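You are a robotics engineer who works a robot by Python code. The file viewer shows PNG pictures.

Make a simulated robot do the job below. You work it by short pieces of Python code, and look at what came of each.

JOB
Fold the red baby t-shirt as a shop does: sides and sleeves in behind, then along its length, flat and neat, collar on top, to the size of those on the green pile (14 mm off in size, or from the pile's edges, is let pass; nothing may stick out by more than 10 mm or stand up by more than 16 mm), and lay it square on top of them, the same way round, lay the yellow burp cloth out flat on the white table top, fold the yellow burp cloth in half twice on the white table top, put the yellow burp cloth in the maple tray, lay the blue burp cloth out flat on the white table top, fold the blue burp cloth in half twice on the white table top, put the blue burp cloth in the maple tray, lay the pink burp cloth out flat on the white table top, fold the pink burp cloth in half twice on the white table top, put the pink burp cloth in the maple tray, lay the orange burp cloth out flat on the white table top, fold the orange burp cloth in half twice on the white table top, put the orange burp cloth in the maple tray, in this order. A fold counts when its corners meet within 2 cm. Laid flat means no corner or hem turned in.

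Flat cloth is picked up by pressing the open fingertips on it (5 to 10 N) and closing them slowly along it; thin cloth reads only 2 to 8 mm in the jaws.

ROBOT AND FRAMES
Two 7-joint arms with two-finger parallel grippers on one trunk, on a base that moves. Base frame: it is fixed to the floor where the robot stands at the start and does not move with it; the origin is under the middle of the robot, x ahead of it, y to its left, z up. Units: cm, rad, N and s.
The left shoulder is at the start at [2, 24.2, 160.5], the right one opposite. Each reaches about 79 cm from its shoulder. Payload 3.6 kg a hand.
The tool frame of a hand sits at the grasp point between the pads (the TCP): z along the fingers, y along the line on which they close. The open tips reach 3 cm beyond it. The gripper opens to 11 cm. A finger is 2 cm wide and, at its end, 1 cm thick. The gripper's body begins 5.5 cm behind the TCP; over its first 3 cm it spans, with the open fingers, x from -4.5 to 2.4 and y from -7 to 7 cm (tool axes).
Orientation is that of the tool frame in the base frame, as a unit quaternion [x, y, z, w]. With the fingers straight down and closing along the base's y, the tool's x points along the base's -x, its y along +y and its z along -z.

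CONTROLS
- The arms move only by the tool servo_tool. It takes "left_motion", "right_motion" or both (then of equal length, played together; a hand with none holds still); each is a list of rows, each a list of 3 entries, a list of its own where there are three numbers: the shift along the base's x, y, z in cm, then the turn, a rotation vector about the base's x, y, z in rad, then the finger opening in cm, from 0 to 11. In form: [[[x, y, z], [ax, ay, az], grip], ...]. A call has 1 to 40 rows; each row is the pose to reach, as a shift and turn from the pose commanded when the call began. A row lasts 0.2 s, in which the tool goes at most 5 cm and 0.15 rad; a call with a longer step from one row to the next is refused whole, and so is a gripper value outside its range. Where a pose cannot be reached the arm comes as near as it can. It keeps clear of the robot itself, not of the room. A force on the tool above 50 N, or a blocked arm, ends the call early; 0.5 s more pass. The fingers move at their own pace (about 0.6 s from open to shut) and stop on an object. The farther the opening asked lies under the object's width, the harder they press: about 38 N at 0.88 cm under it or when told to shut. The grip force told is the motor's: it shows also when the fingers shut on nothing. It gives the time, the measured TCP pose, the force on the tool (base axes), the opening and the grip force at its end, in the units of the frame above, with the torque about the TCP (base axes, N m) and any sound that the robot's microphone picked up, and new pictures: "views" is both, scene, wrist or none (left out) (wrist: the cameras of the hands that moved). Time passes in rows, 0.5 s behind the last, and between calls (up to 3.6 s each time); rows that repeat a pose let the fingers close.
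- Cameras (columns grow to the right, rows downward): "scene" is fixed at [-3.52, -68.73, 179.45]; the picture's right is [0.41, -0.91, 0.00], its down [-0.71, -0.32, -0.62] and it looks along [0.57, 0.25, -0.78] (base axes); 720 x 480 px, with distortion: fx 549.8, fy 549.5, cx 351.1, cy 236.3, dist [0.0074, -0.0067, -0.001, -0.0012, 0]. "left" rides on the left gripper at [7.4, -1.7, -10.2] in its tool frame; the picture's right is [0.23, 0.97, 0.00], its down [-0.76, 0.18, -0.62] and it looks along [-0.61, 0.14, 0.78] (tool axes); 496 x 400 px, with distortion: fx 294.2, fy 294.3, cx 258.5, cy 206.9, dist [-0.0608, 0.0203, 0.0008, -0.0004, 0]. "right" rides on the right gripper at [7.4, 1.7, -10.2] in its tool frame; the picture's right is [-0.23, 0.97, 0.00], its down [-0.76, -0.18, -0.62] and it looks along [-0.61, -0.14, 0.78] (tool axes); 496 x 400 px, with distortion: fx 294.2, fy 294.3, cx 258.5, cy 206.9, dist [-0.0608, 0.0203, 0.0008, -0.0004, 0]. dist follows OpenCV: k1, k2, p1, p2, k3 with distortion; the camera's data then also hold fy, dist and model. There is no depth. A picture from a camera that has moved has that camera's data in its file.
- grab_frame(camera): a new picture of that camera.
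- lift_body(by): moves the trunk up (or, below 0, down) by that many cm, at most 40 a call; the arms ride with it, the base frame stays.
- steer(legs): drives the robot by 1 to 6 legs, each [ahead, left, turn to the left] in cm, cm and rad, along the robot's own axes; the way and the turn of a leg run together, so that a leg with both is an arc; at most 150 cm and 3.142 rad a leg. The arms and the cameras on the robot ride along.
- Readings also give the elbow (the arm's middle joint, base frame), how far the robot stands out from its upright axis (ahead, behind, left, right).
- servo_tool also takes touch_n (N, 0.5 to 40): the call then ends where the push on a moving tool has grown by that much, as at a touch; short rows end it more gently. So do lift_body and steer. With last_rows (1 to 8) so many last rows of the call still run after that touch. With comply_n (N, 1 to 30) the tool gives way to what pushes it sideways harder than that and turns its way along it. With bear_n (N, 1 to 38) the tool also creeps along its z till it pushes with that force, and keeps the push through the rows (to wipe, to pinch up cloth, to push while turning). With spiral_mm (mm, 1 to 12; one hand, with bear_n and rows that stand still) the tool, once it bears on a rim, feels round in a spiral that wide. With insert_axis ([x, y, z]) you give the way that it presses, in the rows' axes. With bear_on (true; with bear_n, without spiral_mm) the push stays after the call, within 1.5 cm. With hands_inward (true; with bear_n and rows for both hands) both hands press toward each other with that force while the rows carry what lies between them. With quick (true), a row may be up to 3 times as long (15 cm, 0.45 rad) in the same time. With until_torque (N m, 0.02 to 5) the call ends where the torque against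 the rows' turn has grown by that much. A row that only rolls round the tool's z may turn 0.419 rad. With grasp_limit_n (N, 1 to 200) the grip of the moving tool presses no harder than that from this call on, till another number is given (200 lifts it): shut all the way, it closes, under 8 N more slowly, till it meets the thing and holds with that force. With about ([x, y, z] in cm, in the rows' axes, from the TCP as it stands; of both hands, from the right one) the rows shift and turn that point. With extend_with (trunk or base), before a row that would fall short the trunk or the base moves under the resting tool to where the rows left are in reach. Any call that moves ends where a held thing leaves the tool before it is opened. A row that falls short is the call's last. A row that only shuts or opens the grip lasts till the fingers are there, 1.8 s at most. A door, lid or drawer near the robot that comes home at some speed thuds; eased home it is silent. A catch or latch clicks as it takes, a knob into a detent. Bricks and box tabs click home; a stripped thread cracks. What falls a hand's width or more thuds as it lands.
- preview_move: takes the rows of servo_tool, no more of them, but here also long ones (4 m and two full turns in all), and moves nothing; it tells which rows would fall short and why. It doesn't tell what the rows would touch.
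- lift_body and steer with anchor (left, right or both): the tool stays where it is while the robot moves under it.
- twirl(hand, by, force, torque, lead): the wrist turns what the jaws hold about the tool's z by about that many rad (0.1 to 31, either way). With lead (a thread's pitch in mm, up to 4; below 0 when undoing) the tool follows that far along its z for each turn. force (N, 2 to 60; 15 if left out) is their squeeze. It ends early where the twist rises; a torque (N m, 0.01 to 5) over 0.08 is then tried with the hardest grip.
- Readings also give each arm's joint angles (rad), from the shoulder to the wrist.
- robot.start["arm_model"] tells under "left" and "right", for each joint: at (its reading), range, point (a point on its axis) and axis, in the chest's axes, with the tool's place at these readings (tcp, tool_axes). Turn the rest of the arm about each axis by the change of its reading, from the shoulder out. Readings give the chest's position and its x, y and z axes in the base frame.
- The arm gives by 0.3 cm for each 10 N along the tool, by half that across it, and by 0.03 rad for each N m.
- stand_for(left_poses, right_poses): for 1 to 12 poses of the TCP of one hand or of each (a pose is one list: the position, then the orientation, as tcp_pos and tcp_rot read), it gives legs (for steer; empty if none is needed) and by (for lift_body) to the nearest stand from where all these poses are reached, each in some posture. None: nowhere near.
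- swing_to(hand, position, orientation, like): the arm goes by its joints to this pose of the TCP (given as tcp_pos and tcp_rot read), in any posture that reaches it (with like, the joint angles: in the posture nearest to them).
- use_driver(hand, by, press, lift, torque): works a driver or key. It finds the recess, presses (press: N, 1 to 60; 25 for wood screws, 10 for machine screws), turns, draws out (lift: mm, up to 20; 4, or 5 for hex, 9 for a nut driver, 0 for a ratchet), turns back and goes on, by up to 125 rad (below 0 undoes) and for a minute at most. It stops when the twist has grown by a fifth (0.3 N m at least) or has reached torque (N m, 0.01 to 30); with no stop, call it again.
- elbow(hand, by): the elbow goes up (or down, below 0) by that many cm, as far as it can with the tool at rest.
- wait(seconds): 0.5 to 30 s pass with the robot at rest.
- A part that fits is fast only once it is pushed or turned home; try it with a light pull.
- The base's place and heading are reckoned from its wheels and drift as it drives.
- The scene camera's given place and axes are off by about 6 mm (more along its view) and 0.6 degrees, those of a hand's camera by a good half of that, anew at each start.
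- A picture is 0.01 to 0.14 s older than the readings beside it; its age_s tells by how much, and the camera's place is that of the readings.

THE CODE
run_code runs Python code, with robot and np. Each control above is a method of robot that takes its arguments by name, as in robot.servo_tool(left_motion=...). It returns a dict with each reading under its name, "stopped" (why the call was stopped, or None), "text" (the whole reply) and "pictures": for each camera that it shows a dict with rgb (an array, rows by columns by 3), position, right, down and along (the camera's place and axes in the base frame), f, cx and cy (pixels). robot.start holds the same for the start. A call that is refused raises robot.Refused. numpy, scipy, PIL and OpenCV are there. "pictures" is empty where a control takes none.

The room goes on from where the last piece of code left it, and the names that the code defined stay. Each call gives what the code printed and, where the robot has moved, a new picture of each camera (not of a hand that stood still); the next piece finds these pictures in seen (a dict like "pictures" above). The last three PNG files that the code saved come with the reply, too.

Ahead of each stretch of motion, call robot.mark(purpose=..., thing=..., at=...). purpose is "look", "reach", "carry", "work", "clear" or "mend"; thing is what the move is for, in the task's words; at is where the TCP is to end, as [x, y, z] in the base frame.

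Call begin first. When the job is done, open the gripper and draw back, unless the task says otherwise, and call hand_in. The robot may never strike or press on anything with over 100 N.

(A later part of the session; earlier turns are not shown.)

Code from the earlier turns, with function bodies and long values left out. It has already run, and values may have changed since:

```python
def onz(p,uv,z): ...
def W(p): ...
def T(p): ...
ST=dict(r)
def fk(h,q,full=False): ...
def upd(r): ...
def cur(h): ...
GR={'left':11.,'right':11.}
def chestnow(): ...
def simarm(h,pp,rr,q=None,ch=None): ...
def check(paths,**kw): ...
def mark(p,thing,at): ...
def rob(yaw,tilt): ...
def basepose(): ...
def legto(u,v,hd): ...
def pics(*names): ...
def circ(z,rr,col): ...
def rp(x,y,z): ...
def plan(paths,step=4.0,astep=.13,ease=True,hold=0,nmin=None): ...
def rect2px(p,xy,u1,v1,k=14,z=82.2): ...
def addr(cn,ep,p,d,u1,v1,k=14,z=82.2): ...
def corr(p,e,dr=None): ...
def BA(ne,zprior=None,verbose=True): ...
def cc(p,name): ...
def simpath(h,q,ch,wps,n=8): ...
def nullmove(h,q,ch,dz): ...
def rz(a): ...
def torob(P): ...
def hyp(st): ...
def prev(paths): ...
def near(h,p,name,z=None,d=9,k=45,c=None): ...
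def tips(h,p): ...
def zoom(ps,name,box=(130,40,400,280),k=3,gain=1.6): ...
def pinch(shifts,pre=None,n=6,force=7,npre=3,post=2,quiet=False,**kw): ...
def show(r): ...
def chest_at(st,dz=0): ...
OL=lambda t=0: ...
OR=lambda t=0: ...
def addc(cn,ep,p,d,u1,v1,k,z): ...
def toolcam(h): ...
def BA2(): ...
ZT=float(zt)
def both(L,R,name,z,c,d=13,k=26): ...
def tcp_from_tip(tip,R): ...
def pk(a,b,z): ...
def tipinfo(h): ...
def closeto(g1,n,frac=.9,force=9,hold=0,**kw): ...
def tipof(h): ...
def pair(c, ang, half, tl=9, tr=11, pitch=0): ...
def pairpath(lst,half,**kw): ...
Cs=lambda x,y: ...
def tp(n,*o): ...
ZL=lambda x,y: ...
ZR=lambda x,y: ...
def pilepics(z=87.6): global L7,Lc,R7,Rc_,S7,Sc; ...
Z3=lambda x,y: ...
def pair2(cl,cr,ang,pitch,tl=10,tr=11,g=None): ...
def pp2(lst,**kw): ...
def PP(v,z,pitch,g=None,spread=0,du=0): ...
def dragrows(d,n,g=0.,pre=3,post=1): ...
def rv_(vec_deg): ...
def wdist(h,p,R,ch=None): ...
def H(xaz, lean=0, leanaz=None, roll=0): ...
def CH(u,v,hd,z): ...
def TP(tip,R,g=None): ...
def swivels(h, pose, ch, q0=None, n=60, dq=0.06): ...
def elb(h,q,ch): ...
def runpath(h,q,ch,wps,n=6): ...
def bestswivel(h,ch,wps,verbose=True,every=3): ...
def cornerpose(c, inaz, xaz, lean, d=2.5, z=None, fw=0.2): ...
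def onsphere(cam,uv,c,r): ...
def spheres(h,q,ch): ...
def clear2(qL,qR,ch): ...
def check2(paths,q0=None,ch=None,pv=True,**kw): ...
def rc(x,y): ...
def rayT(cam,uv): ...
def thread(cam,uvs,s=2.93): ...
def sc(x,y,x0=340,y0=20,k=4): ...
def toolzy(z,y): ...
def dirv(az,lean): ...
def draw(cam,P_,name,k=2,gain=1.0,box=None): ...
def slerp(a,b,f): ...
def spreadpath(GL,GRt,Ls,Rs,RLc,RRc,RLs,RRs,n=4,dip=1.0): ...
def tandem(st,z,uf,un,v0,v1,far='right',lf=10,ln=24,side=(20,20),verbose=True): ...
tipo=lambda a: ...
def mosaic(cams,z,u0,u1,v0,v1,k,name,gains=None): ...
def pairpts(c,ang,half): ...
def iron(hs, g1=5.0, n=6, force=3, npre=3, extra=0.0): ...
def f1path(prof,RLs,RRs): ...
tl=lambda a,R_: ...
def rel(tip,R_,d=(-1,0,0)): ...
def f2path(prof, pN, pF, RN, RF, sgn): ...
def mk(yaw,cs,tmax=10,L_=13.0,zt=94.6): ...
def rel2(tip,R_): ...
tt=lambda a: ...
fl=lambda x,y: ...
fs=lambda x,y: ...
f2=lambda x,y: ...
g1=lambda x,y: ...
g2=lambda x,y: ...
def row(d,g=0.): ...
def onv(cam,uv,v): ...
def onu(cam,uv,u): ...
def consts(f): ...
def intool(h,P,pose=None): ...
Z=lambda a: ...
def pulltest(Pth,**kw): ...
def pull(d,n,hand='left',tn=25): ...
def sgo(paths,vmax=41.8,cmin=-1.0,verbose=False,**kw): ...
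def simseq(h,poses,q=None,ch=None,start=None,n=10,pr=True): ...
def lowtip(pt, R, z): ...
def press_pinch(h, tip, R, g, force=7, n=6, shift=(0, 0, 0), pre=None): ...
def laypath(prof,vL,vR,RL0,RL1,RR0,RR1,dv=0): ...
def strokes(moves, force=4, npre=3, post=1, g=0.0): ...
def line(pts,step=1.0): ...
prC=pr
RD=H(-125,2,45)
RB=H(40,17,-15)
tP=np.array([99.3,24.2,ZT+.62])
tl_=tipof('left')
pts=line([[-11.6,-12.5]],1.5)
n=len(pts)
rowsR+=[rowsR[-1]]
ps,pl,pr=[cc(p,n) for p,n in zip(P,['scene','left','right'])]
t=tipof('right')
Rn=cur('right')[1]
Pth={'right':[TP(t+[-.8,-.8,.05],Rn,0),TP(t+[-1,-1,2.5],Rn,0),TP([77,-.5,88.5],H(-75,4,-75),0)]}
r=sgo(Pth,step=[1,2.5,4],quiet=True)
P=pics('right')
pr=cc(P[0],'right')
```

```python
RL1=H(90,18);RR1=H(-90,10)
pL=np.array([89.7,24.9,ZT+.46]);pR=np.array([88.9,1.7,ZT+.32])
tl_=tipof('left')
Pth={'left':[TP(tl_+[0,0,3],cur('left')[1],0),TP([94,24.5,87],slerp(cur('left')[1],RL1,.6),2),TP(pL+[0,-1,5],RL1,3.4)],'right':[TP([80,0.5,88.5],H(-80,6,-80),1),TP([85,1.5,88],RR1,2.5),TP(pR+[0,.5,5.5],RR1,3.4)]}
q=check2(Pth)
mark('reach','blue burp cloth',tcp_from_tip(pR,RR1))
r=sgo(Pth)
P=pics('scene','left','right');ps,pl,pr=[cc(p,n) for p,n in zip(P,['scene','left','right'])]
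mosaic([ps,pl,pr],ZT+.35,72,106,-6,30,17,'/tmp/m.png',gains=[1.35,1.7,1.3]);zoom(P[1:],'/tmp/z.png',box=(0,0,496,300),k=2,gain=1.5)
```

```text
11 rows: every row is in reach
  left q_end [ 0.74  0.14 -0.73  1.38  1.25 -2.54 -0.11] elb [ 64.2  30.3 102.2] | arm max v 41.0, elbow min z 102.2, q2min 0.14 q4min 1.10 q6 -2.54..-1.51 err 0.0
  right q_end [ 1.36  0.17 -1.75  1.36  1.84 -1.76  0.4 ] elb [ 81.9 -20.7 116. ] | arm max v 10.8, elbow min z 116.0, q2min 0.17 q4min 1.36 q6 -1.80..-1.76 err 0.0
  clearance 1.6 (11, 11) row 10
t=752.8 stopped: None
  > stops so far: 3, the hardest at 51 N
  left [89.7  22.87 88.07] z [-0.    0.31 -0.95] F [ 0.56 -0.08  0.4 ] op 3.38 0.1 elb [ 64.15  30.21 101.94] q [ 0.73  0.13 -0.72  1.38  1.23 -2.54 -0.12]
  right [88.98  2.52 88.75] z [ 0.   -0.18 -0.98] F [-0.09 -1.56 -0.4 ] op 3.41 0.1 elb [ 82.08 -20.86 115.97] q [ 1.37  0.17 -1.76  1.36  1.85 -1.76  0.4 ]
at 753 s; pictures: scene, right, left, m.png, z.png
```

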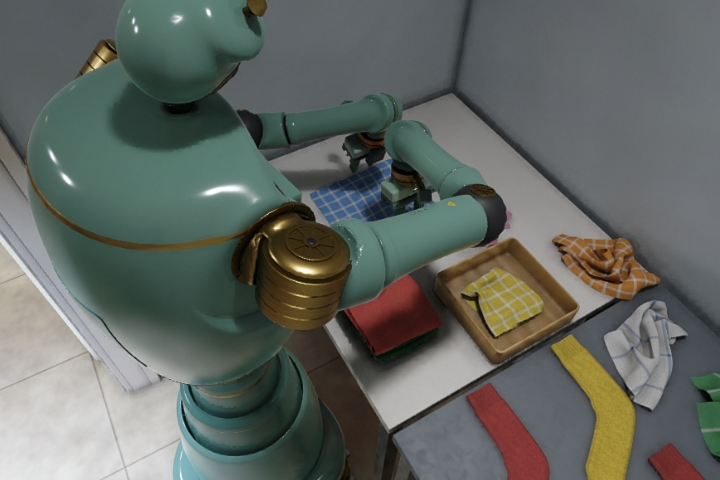

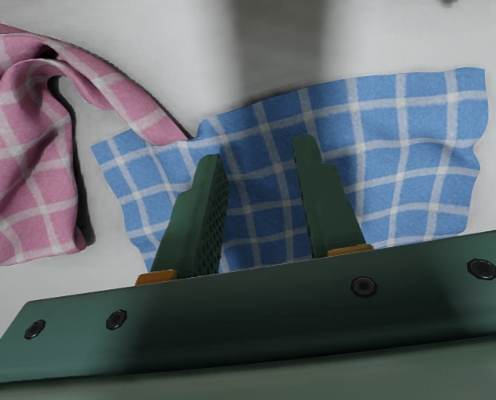

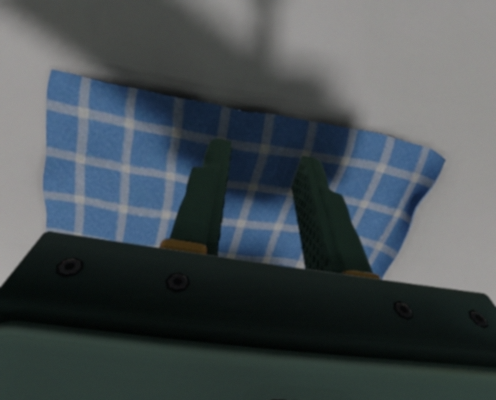

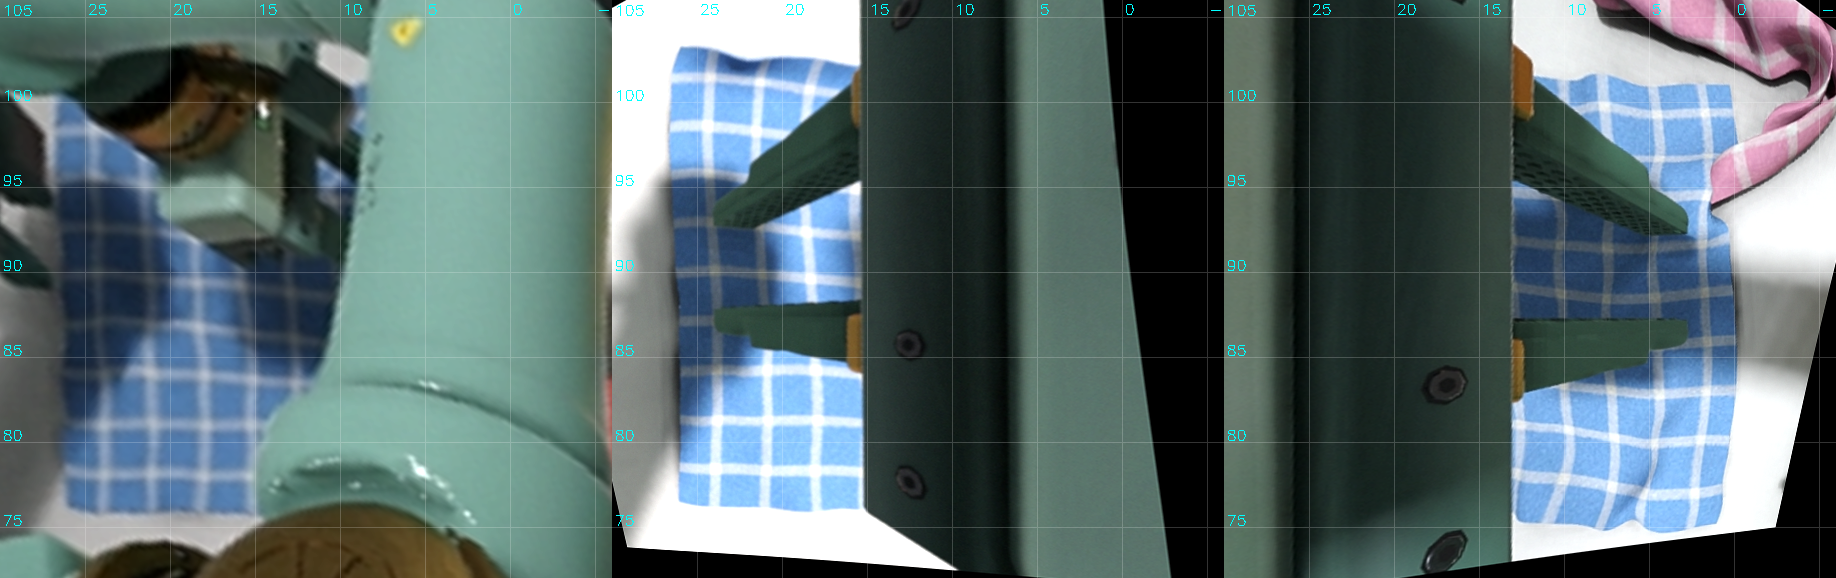

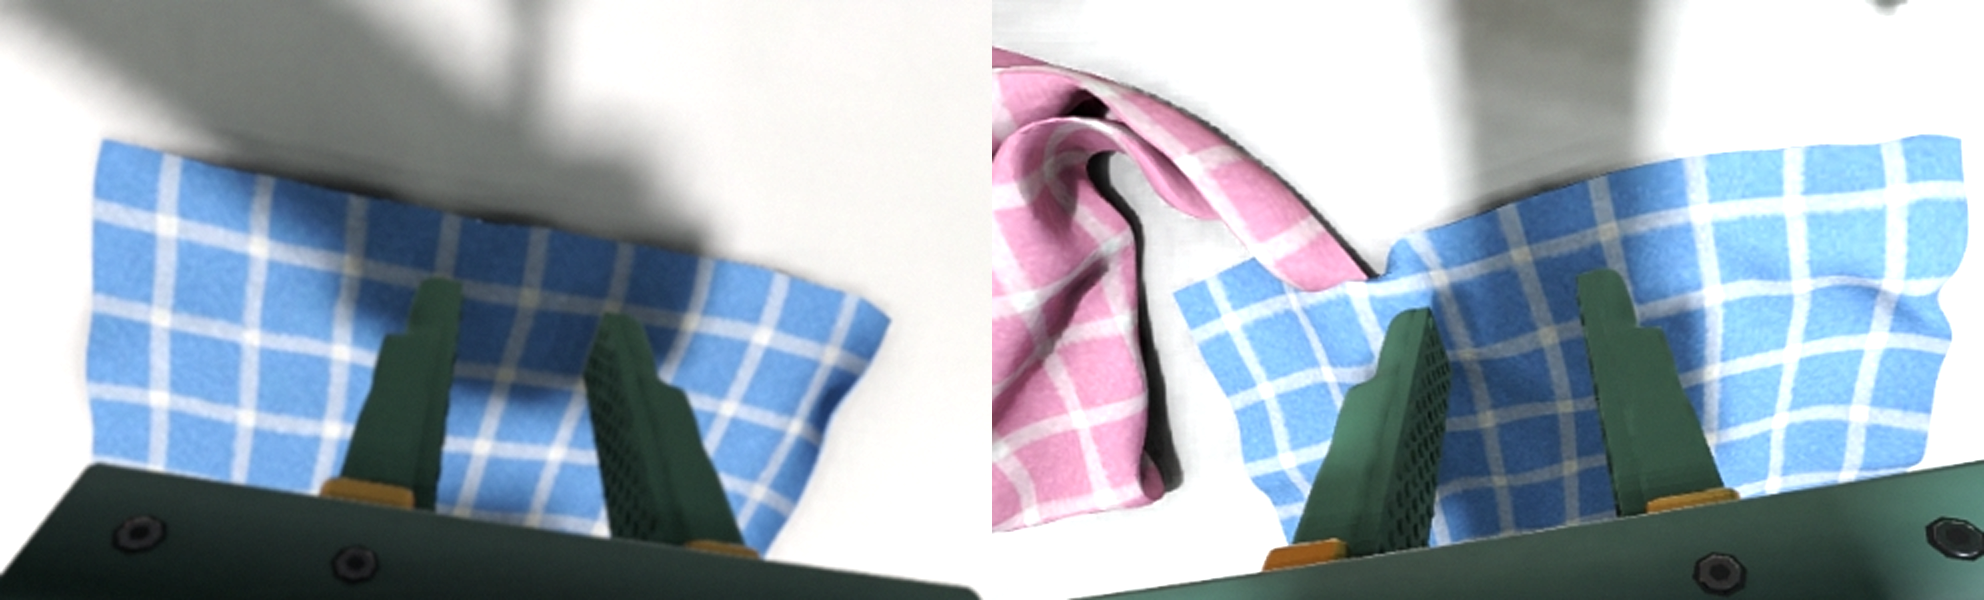

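```python
pL=np.array([89.9,24.7,ZT+.46]);pR=np.array([88.9,1.9,ZT+.32])
mark('reach','blue burp cloth',tcp_from_tip(pR,RR1))
r=sgo({'left':[TP(pL+[0,-.3,2],RL1,3.4),TP(pL+[0,0,.12],RL1,3.4)],'right':[TP(pR+[0,.2,2],RR1,3.4),TP(pR+[0,0,.12],RR1,3.4)]},quiet=True)
def pinch2(out,n=7,force=8,npre=3,nout=3,post=2):
    rows={}
    for h,d in out.items():
        g0=GR[h];d=np.array(d,float)
        rw=[row([0,0,0],g0)]*npre+[row(d*(i+1)/nout,g0) for i in range(nout)]+[row(d,g0*(1-(i+1)/n)) for i in range(n)]
        rows[h+'_motion']=rw+[rw[-1]]*post;GR[h]=0.
    r=upd(robot.servo_tool(**rows,bear_n=force,views='none'));show(r);return r
r=pinch2({'left':[0,.45,0],'right':[0,-.45,0]})
P=pics('left','right');zoom(P,'/tmp/z.png',box=(0,0,496,300),k=2,gain=1.5);print(tipof('left'),tipof('right'))
```

```text
t=762.3 stopped: None
  > stops so far: 3, the hardest at 51 N
  left [89.81 24.37 83.38] z [ 0.01  0.31 -0.95] F [ 0.53 -1.72 10.6 ] op 0.36 4.1 elb [ 63.72  31.06 102.02] q [ 0.73  0.18 -0.81  1.27  1.07 -2.23 -0.3 ]
  right [88.86  1.77 83.29] z [ 0.   -0.17 -0.99] F [0.68 2.12 7.5 ] op 0.66 9.2 elb [ 80.62 -20.88 112.64] q [ 1.26  0.15 -1.77  1.26  1.71 -1.66  0.29]
[89.83 25.29 80.53] [88.86  1.27 80.33]
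at 762 s; pictures: scene, right, left, z.png
```

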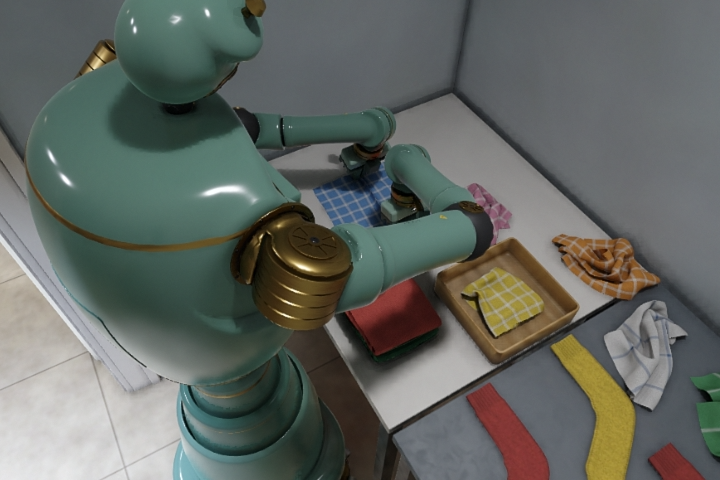

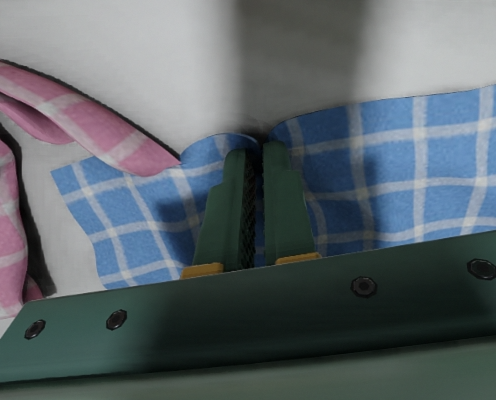

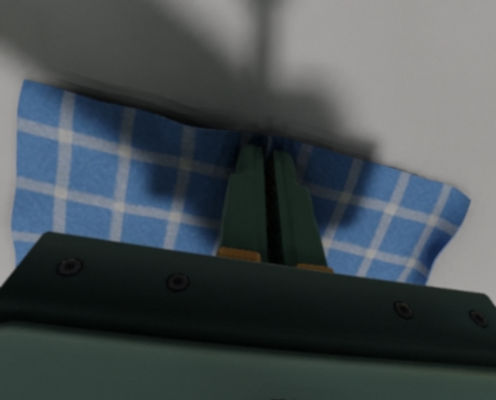

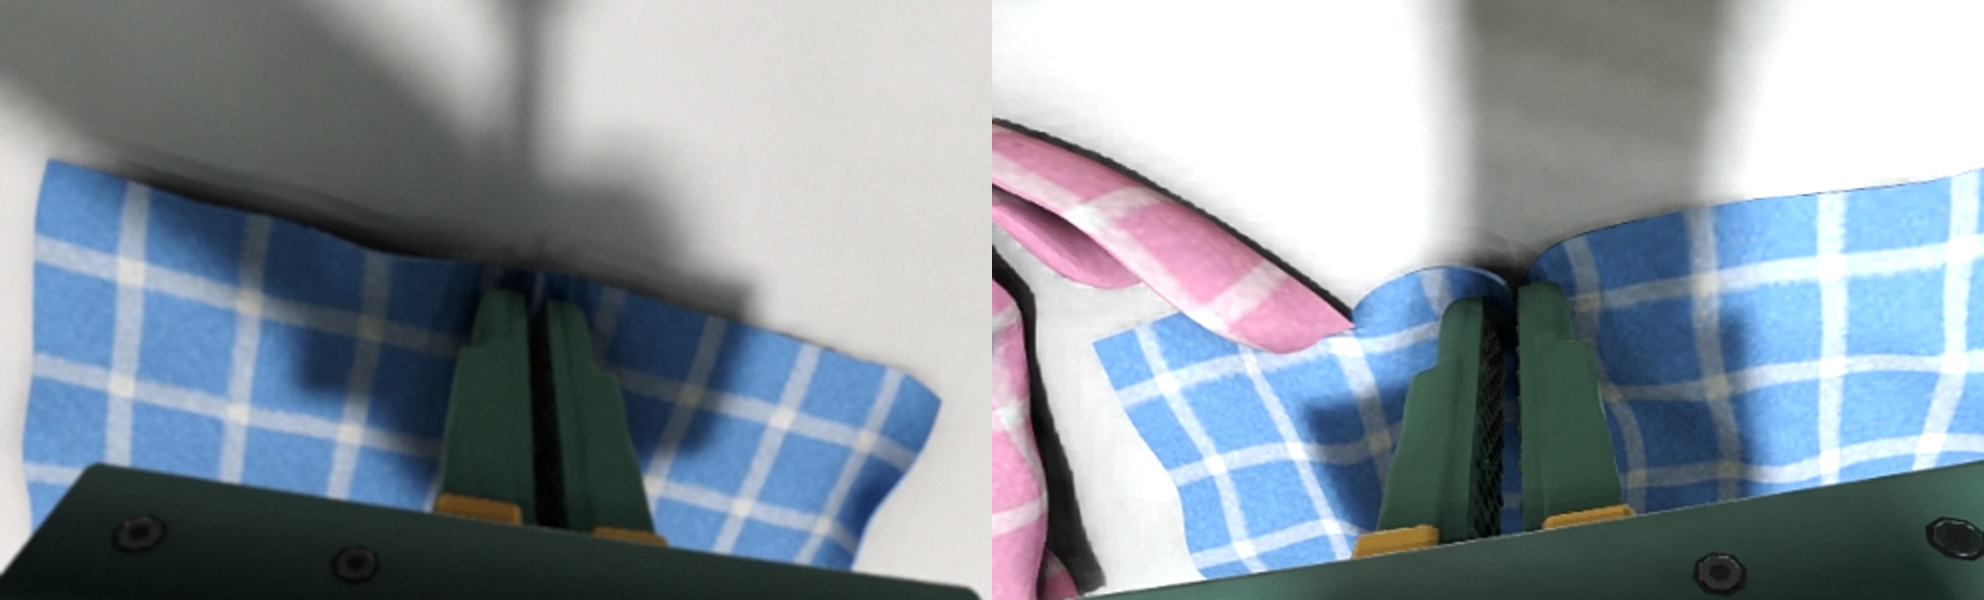

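```python
rows=[row([0,0,.1],0.),row([0,0,.25],0.),row([0,0,.5],0.)]
r=upd(robot.servo_tool(left_motion=rows,right_motion=rows,views='none'));show(r)
P=pics('left','right');zoom(P,'/tmp/z.png',box=(150,70,370,250),k=4,gain=1.9);print(tipof('left'),tipof('right'))
```

```text
t=763.7 stopped: None
  > stops so far: 3, the hardest at 51 N
  left [89.74 24.52 83.38] z [ 0.    0.31 -0.95] F [-0.3 -0.6  0.1] op 0.25 37.7 elb [ 63.58  31.25 102.01] q [ 0.73  0.18 -0.8   1.28  1.08 -2.24 -0.3 ]
  right [88.93  1.67 83.51] z [-0.   -0.17 -0.99] F [-0.2  0.6  0.5] op 0.51 4.3 elb [ 80.69 -20.7  112.96] q [ 1.26  0.16 -1.77  1.26  1.72 -1.66  0.3 ]
[89.75 25.44 80.52] [88.93  1.16 80.55]
at 764 s; pictures: scene, z.png
```

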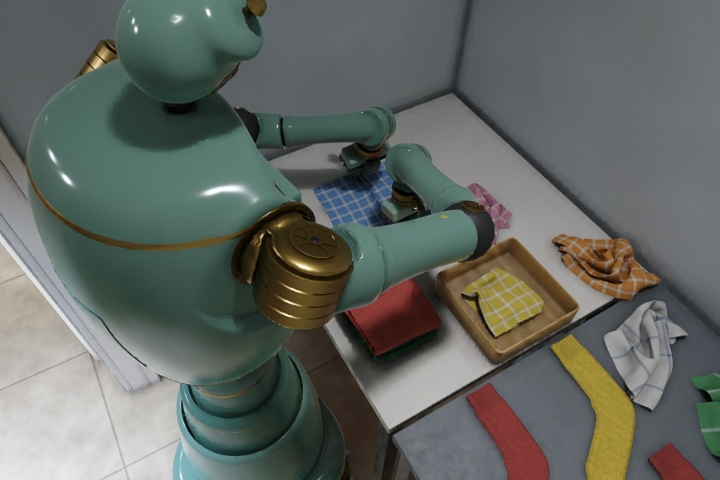

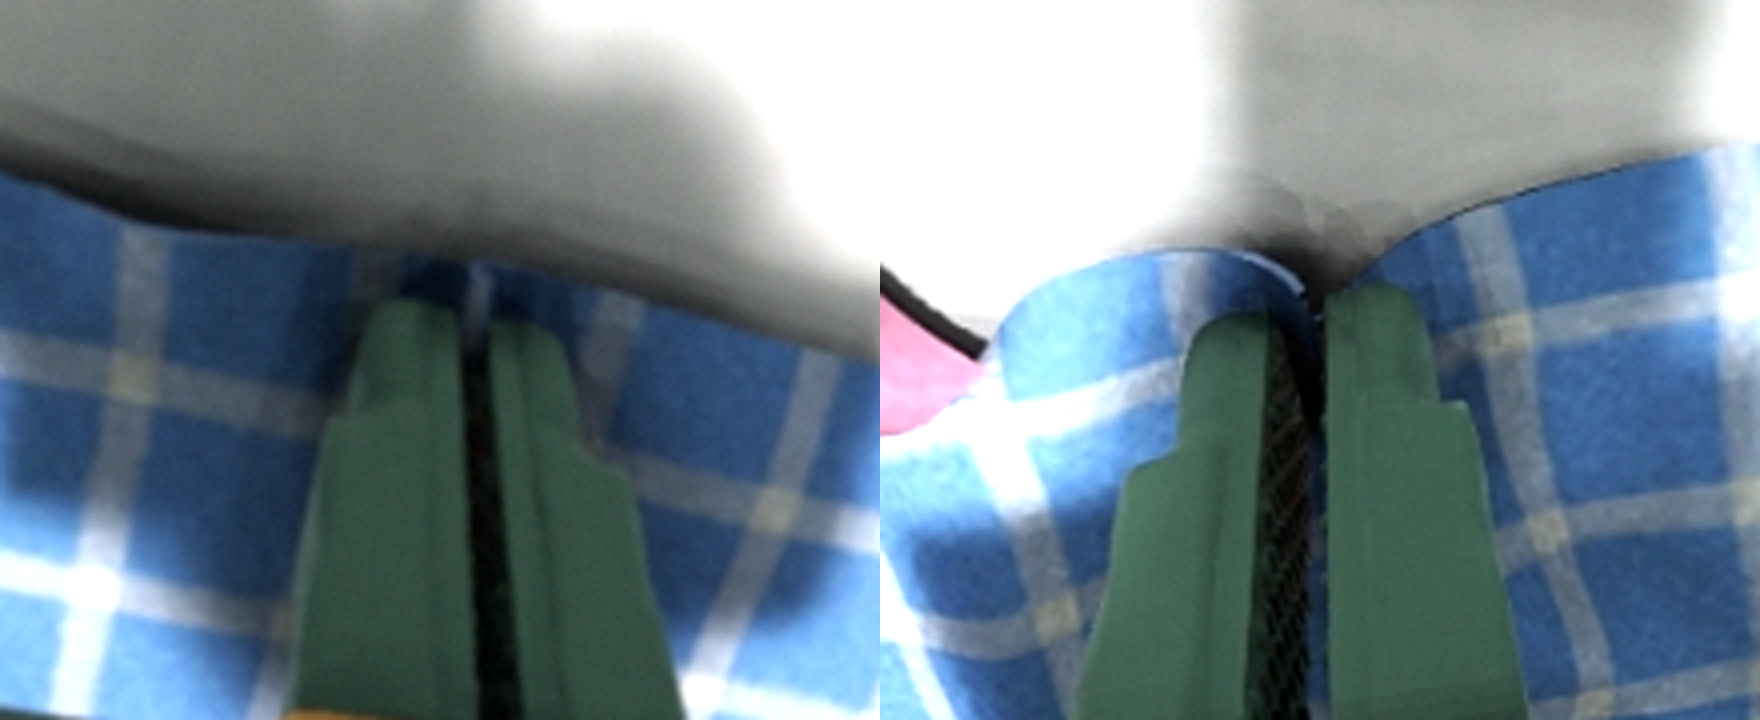

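```python
r=upd(robot.servo_tool(right_motion=[row([0,0,0],0.)]*2,views='none'));show(r)
P=pics('right');zoom(P,'/tmp/z.png',box=(150,70,370,250),k=4,gain=1.9)
```

```text
t=764.1 stopped: None
  > stops so far: 3, the hardest at 51 N
  left [89.74 24.52 83.37] z [ 0.    0.31 -0.95] F [-0.34  0.12  0.1 ] op 0.25 38.1 elb [ 63.58  31.25 102.01] q [ 0.73  0.18 -0.8   1.28  1.08 -2.24 -0.3 ]
  right [88.93  1.67 83.51] z [-0.   -0.17 -0.99] F [0.24 0.18 1.4 ] op 0.51 4.8 elb [ 80.69 -20.7  112.96] q [ 1.26  0.16 -1.77  1.26  1.72 -1.66  0.3 ]
at 764 s; pictures: scene, z.png
```

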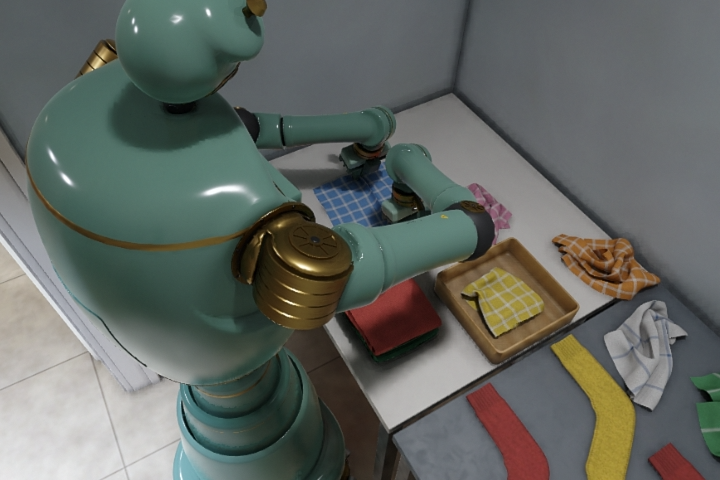

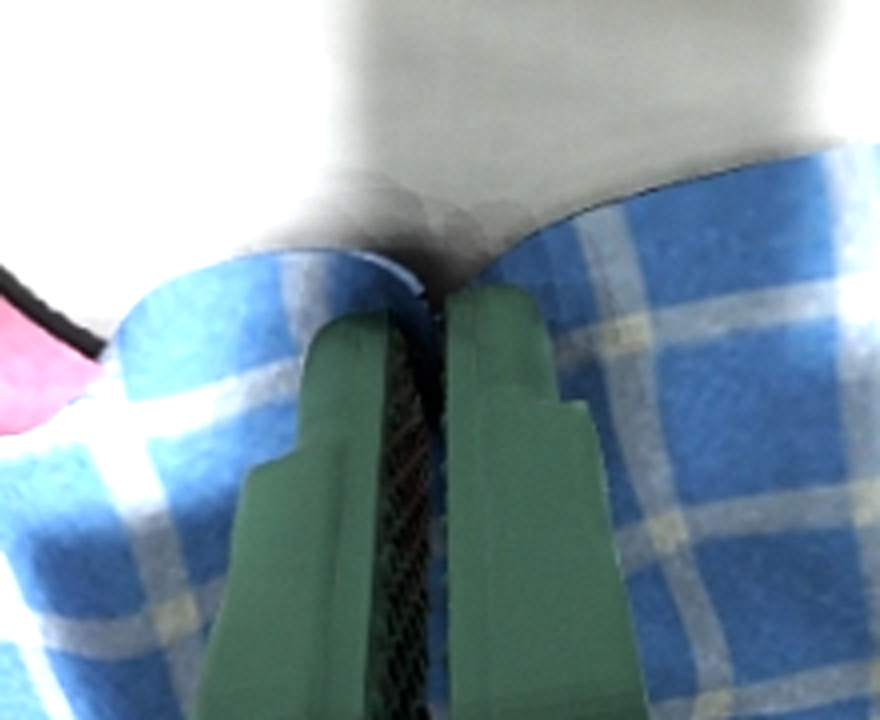

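```python
r=upd(robot.servo_tool(right_motion=[row([0,0,0],0.)]*3,grasp_limit_n=38,views='none'));show(r)
mark('work','blue burp cloth',cur('right')[0]+[0,0,2.5])
rows=[row([0,0,.6],0.),row([.2,0,1.6],0.),row([.4,0,2.5],0.)]
r=upd(robot.servo_tool(left_motion=rows,right_motion=rows,views='none'));show(r)
P=pics('left','right');zoom(P,'/tmp/z.png',box=(100,40,420,270),k=3,gain=1.7)
```

```text
t=764.8 stopped: None
  > stops so far: 3, the hardest at 51 N
  left [89.74 24.52 83.36] z [ 0.    0.31 -0.95] F [-0.02 -0.14  0.  ] op 0.25 38.6 elb [ 63.58  31.25 102.01] q [ 0.73  0.18 -0.8   1.28  1.08 -2.24 -0.3 ]
  right [88.93  1.68 83.51] z [-0.   -0.17 -0.99] F [-0.09  0.8   2.  ] op 0.51 3.7 elb [ 80.69 -20.7  112.96] q [ 1.26  0.16 -1.77  1.26  1.72 -1.66  0.3 ]
t=765.9 stopped: None
  > stops so far: 3, the hardest at 51 N
  left [90.25 24.59 85.82] z [-0.    0.31 -0.95] F [-0.88 -0.65 -0.5 ] op 0.25 37.6 elb [ 64.25  31.18 102.1 ] q [ 0.75  0.17 -0.76  1.32  1.15 -2.36 -0.25]
  right [89.29  1.61 85.98] z [-0.   -0.17 -0.99] F [0.74 0.67 0.4 ] op 0.16 38.1 elb [ 81.47 -21.17 114.26] q [ 1.31  0.18 -1.76  1.32  1.78 -1.71  0.33]
at 766 s; pictures: scene, right, left, z.png
```

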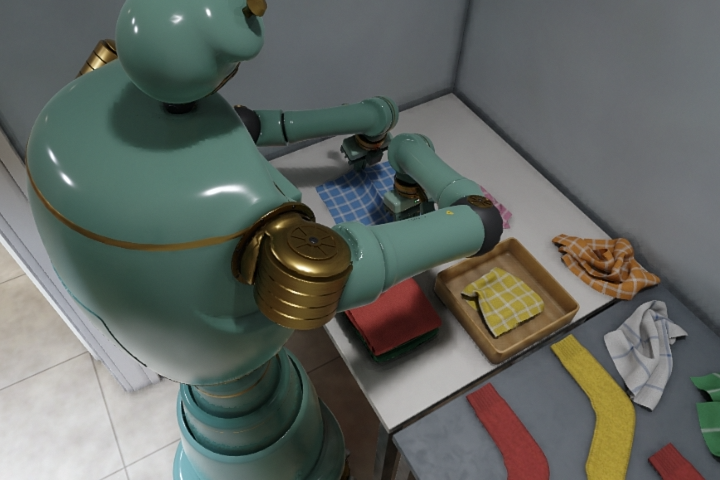

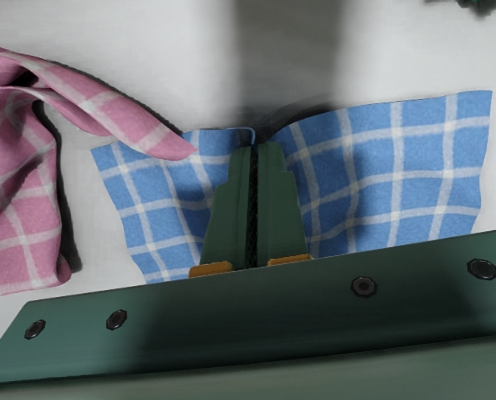

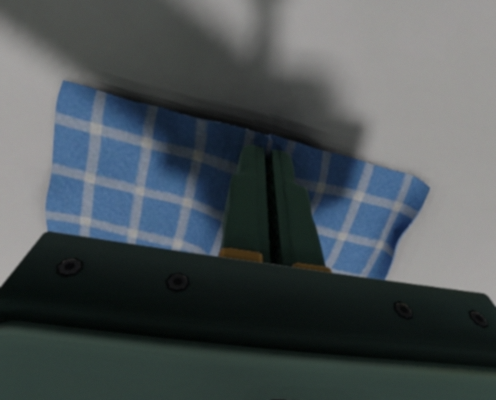

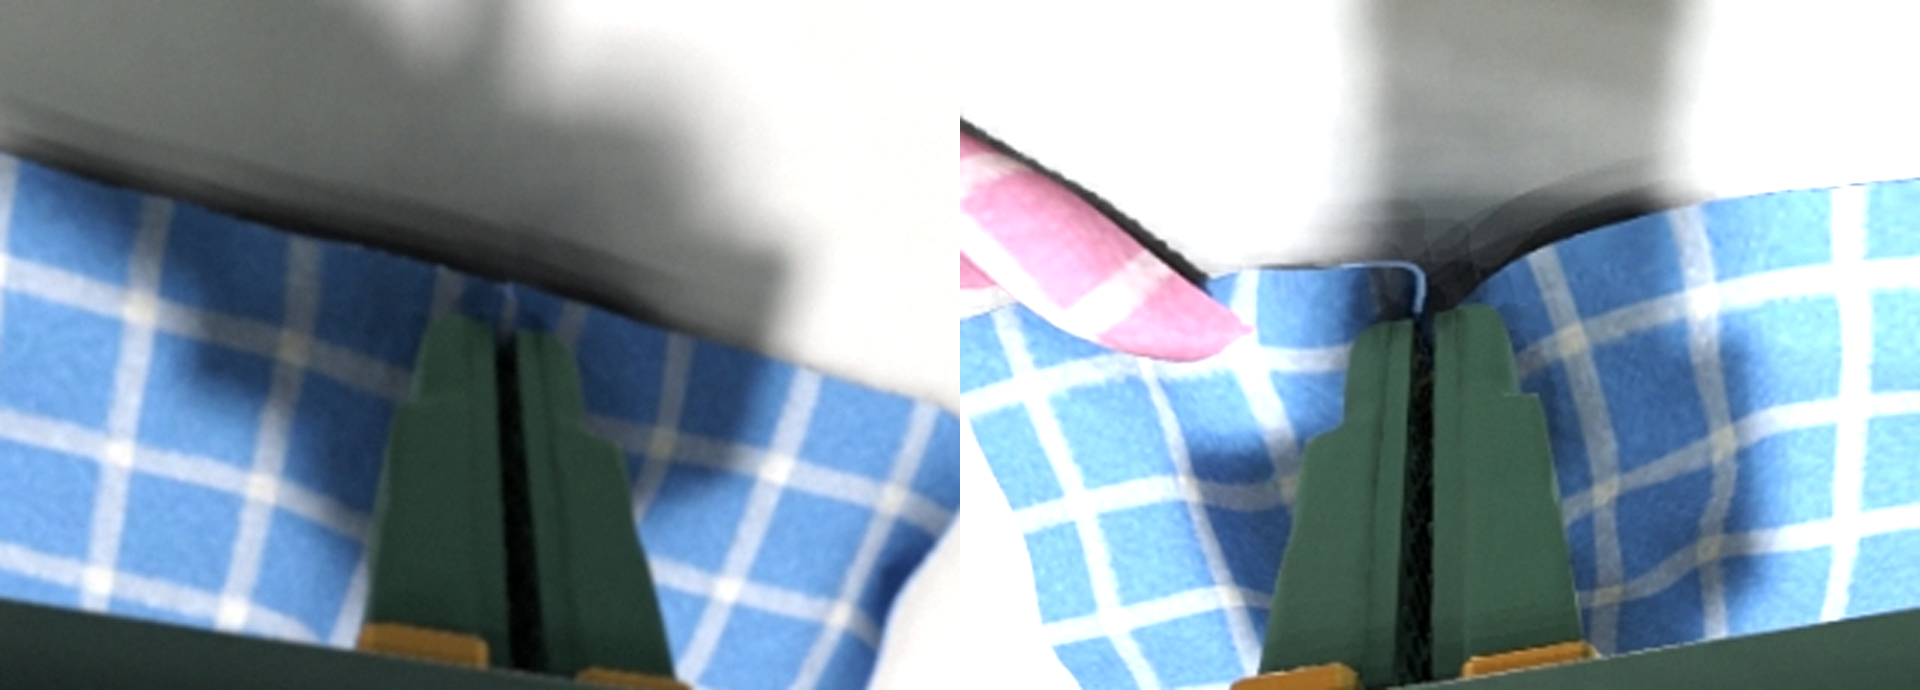

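```python
pL=tipof('left');pR=tipof('right');print(pL,pR);sepv=pL[1]-pR[1]-.15;vc0=(pL[1]+pR[1])/2
def f1p(prof):
    # rows: u, centre v, z of right tip, forward tilt
    return {'left':[TP([u_+.15,v_+sepv/2,z_+.14],tl(a,RL1),0) for u_,v_,z_,a in prof],'right':[TP([u_-.15,v_-sepv/2,z_],tl(a,RR1),0) for u_,v_,z_,a in prof]}
profA=[(92.5,vc0+.8,88,8),(95,vc0+1.8,92.3,14),(96,vc0+2.4,94,16)]
profB=[(94.8,vc0+2.5,92,20),(91,vc0+2.5,89.8,24),(87,vc0+2.5,87.3,28),(83,vc0+2.5,84.5,28),(80,vc0+2.5,82.4,28),(78.5,vc0+2.5,81.3,28)]
q=check2(f1p(profA+profB))
```

```text
[90.25 25.52 82.97] [89.27  1.11 83.02]
11 rows: every row is in reach
  left q_end [ 0.3   0.63 -0.92  2.07  0.59 -1.93 -0.05] elb [48.6 41.9 99.9] | arm max v 47.9, elbow min z 99.8, q2min 0.18 q4min 1.35 q6 -2.41..-1.93 err 0.0
  right q_end [ 1.3  -0.01 -2.1   1.76  1.4  -1.94  1.3 ] elb [ 79.9 -15.7 113.1] | arm max v 12.3, elbow min z 113.1, q2min -0.01 q4min 1.34 q6 -1.94..-1.72 err 0.0
  clearance 4.0 (11, 11) row 2
at 766 s; pictures: scene
```

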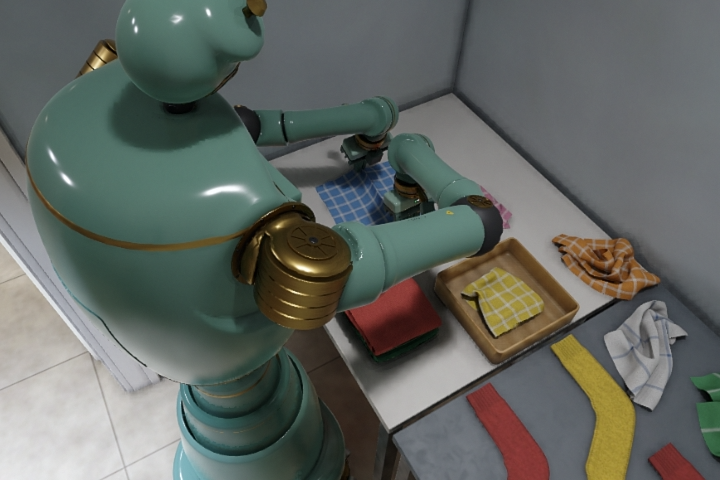

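```python
Pth=f1p(profA);mark('work','blue burp cloth',Pth['right'][-1][0])
r=sgo(Pth,step=3.2)
ch=chestnow();fam=swivels('left',cur('left'),ch,ST['left_joint angles'])
for q in fam:
    e=ch[0]+ch[1]@fk('left',q,True)[2][3]
    if e[2]<104.5: print(q.round(2),e.round(1))
P=pics('scene','left','right');ps,pl,pr=[cc(p,n) for p,n in zip(P,['scene','left','right'])];zoom(P[1:],'/tmp/z.png',box=(60,0,440,280),k=2,gain=1.6)
```

```text
t=767.6 stopped: None
  > stops so far: 3, the hardest at 51 N
  left [95.19 26.75 96.91] z [ 0.27  0.31 -0.91] F [ 0.08 -0.44 -0.3 ] op 0.25 38.2 elb [ 66.09  33.36 104.74] q [ 0.85  0.23 -0.67  1.53  1.14 -2.41 -0.22]
  right [94.96  4.26 96.87] z [ 0.27 -0.17 -0.95] F [ 0.1 -0.3  0.2] op 0.16 37.6 elb [ 83.3  -19.87 120.99] q [ 1.53  0.15 -1.74  1.4   1.75 -1.83  0.51]
[ 0.82  0.19 -0.61  1.53  1.07 -2.42 -0.27] [ 65.6  32.3 104. ]
[ 0.79  0.14 -0.54  1.53  1.01 -2.44 -0.32] [ 65.3  31.1 103.3]
[ 0.76  0.1  -0.48  1.53  0.94 -2.44 -0.38] [ 65.   29.8 102.7]
[ 0.74  0.05 -0.43  1.53  0.86 -2.44 -0.44] [ 64.8  28.5 102.3]
[ 0.72  0.01 -0.37  1.53  0.79 -2.42 -0.5 ] [ 64.6  27.2 101.9]
[ 0.7  -0.03 -0.32  1.53  0.71 -2.41 -0.56] [ 64.5  26.  101.7]
[ 0.69 -0.07 -0.27  1.53  0.64 -2.39 -0.62] [ 64.4  24.8 101.5]
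[ 0.68 -0.12 -0.23  1.53  0.56 -2.36 -0.69] [ 64.2  23.6 101.5]
[ 0.67 -0.16 -0.18  1.53  0.49 -2.34 -0.75] [ 64.1  22.4 101.5]
[ 0.67 -0.2  -0.14  1.53  0.41 -2.31 -0.81] [ 64.1  21.2 101.5]
[ 0.66 -0.24 -0.09  1.53  0.34 -2.27 -0.88] [ 64.   20.1 101.7]
[ 0.66 -0.28 -0.05  1.53  0.26 -2.24 -0.94] [ 64.   19.  101.9]
[ 0.66 -0.32 -0.    1.53  0.19 -2.2  -1.  ] [ 63.9  17.9 102.1]
at 769 s; pictures: scene, right, left, z.png
```

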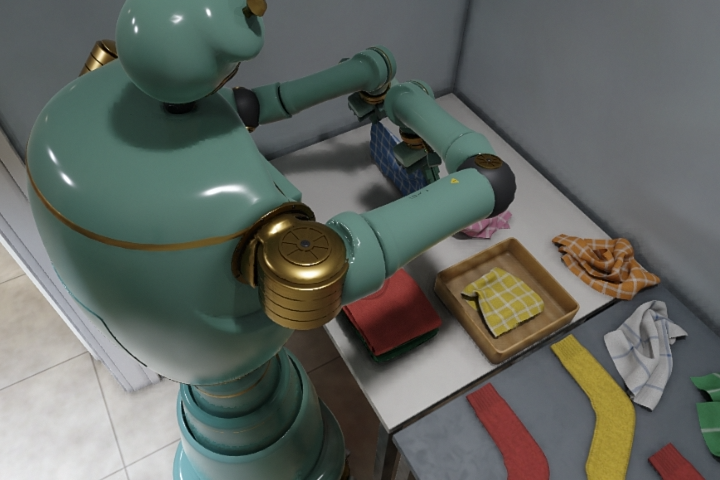

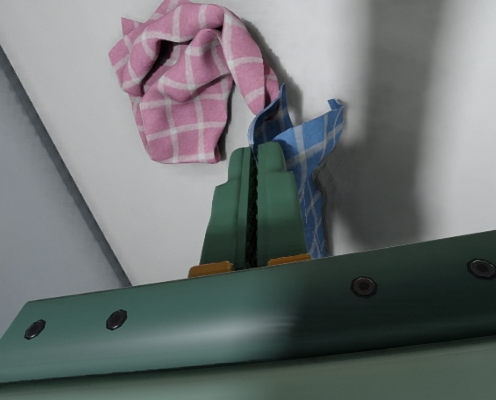

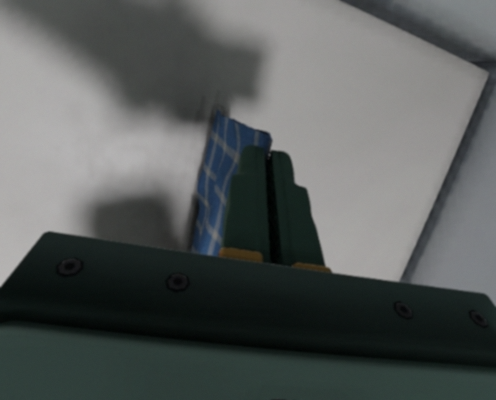

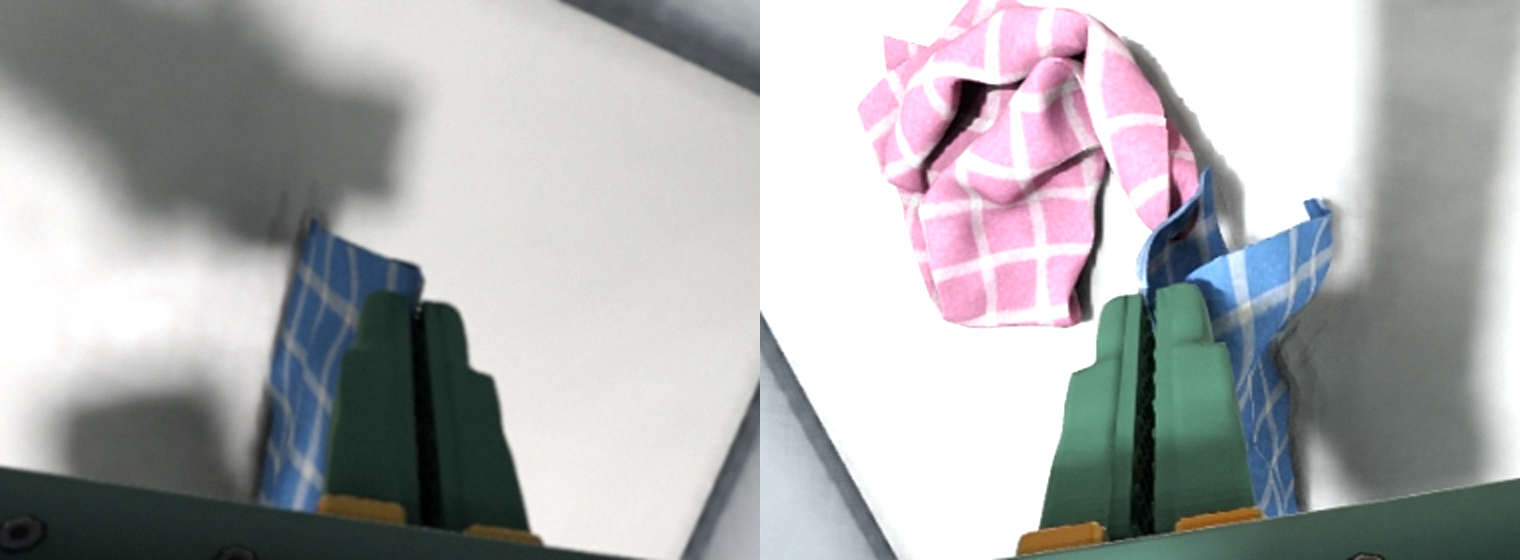

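```python
zoom([P[2]],'/tmp/zr.png',box=(235,70,365,265),k=6,gain=1.7)
zoom([P[0]],'/tmp/zs.png',box=(355,105,455,205),k=10,gain=1.7)
for uv in[(331,100),(342,104),(344,122),(320,172),(283,84)]:
    print(uv,[T(onz(pr,uv,z)).round(1).tolist() for z in(81,82.5,84)])
```

```text
(331, 100) [[93.6, 3.8, 81.0], [93.4, 3.5, 82.5], [93.2, 3.2, 84.0]]
(342, 104) [[92.7, 4.3, 81.0], [92.6, 4.0, 82.5], [92.4, 3.6, 84.0]]
(344, 122) [[92.7, 5.8, 81.0], [92.6, 5.4, 82.5], [92.4, 5.0, 84.0]]
(320, 172) [[95.4, 10.2, 81.0], [95.1, 9.6, 82.5], [94.8, 8.9, 84.0]]
(283, 84) [[97.4, 1.8, 81.0], [97.0, 1.6, 82.5], [96.5, 1.5, 84.0]]
at 769 s; pictures: zr.png, zs.png
```

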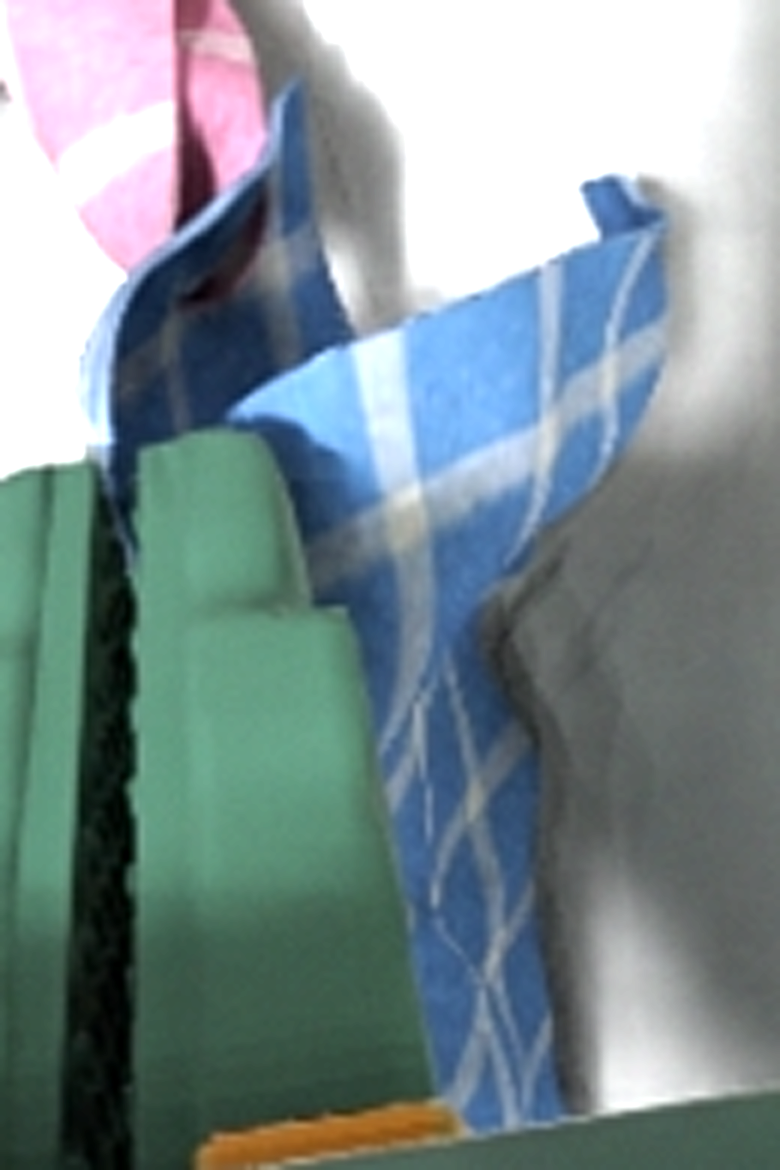

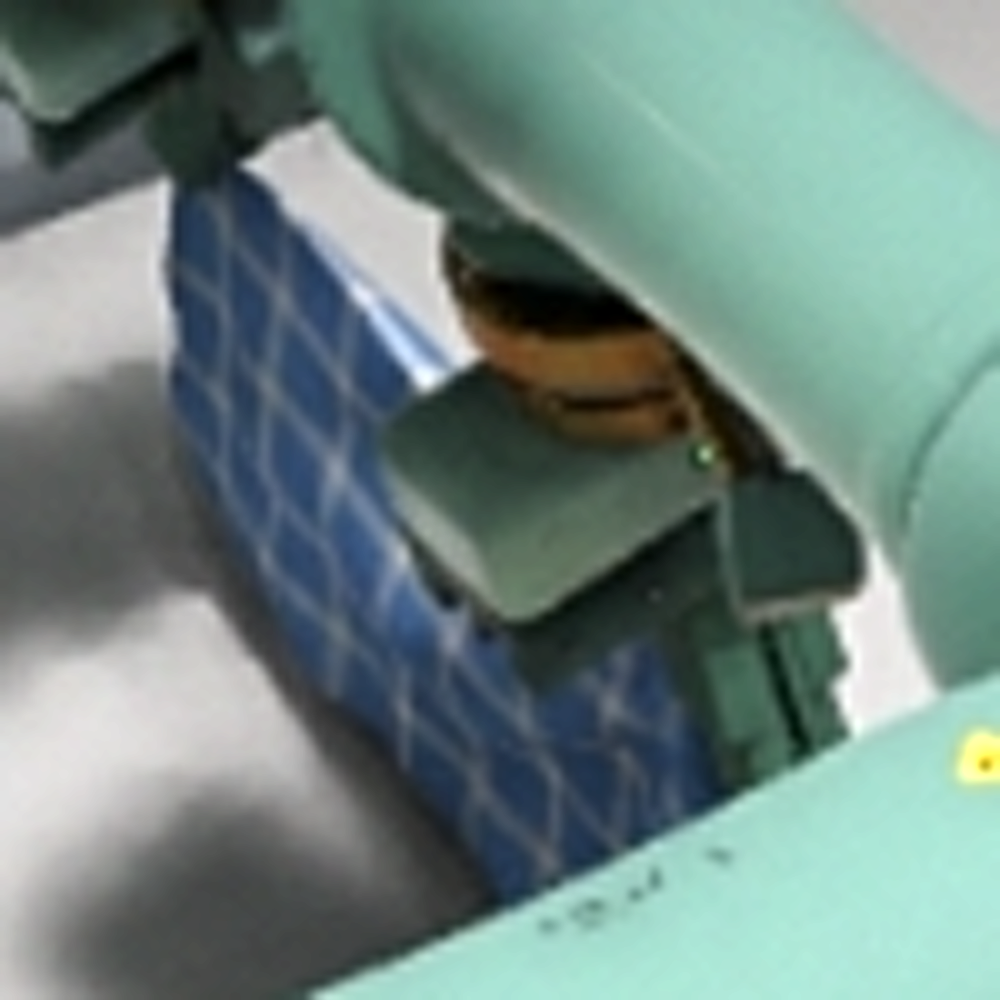

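```python
mark('work','left elbow clear of the wall',cur('left')[0])
r=upd(robot.elbow(hand='left',by=-3.1));print(T(r['left_elbow']),r['left_joint angles'])
profB=[(94.8,vc0+2.5,92,20),(90.5,vc0+2.5,89.8,24),(86,vc0+2.5,87.3,28),(81.5,vc0+2.5,84.5,28),(78.5,vc0+2.5,82.4,28),(77,vc0+2.5,81.3,28)]
Pth=f1p(profB);q=check2(Pth)
```

```text
[ 64.76  28.28 102.33] [0.731, 0.04, -0.403, 1.536, 0.848, -2.447, -0.45]
8 rows: every row is in reach
  left q_end [ 0.07  0.49 -0.67  2.12  0.43 -1.9  -0.28] elb [43.8 37.7 97.1] | arm max v 43.7, elbow min z 96.5, q2min 0.08 q4min 1.58 q6 -2.36..-1.90 err 0.0
  right q_end [ 1.29 -0.03 -2.12  1.79  1.42 -1.97  1.37] elb [ 79.8 -15.  112.9] | arm max v 12.3, elbow min z 112.9, q2min -0.03 q4min 1.45 q6 -1.97..-1.80 err 0.0
  clearance 4.0 (11, 11) row 0
at 771 s; pictures: scene
```

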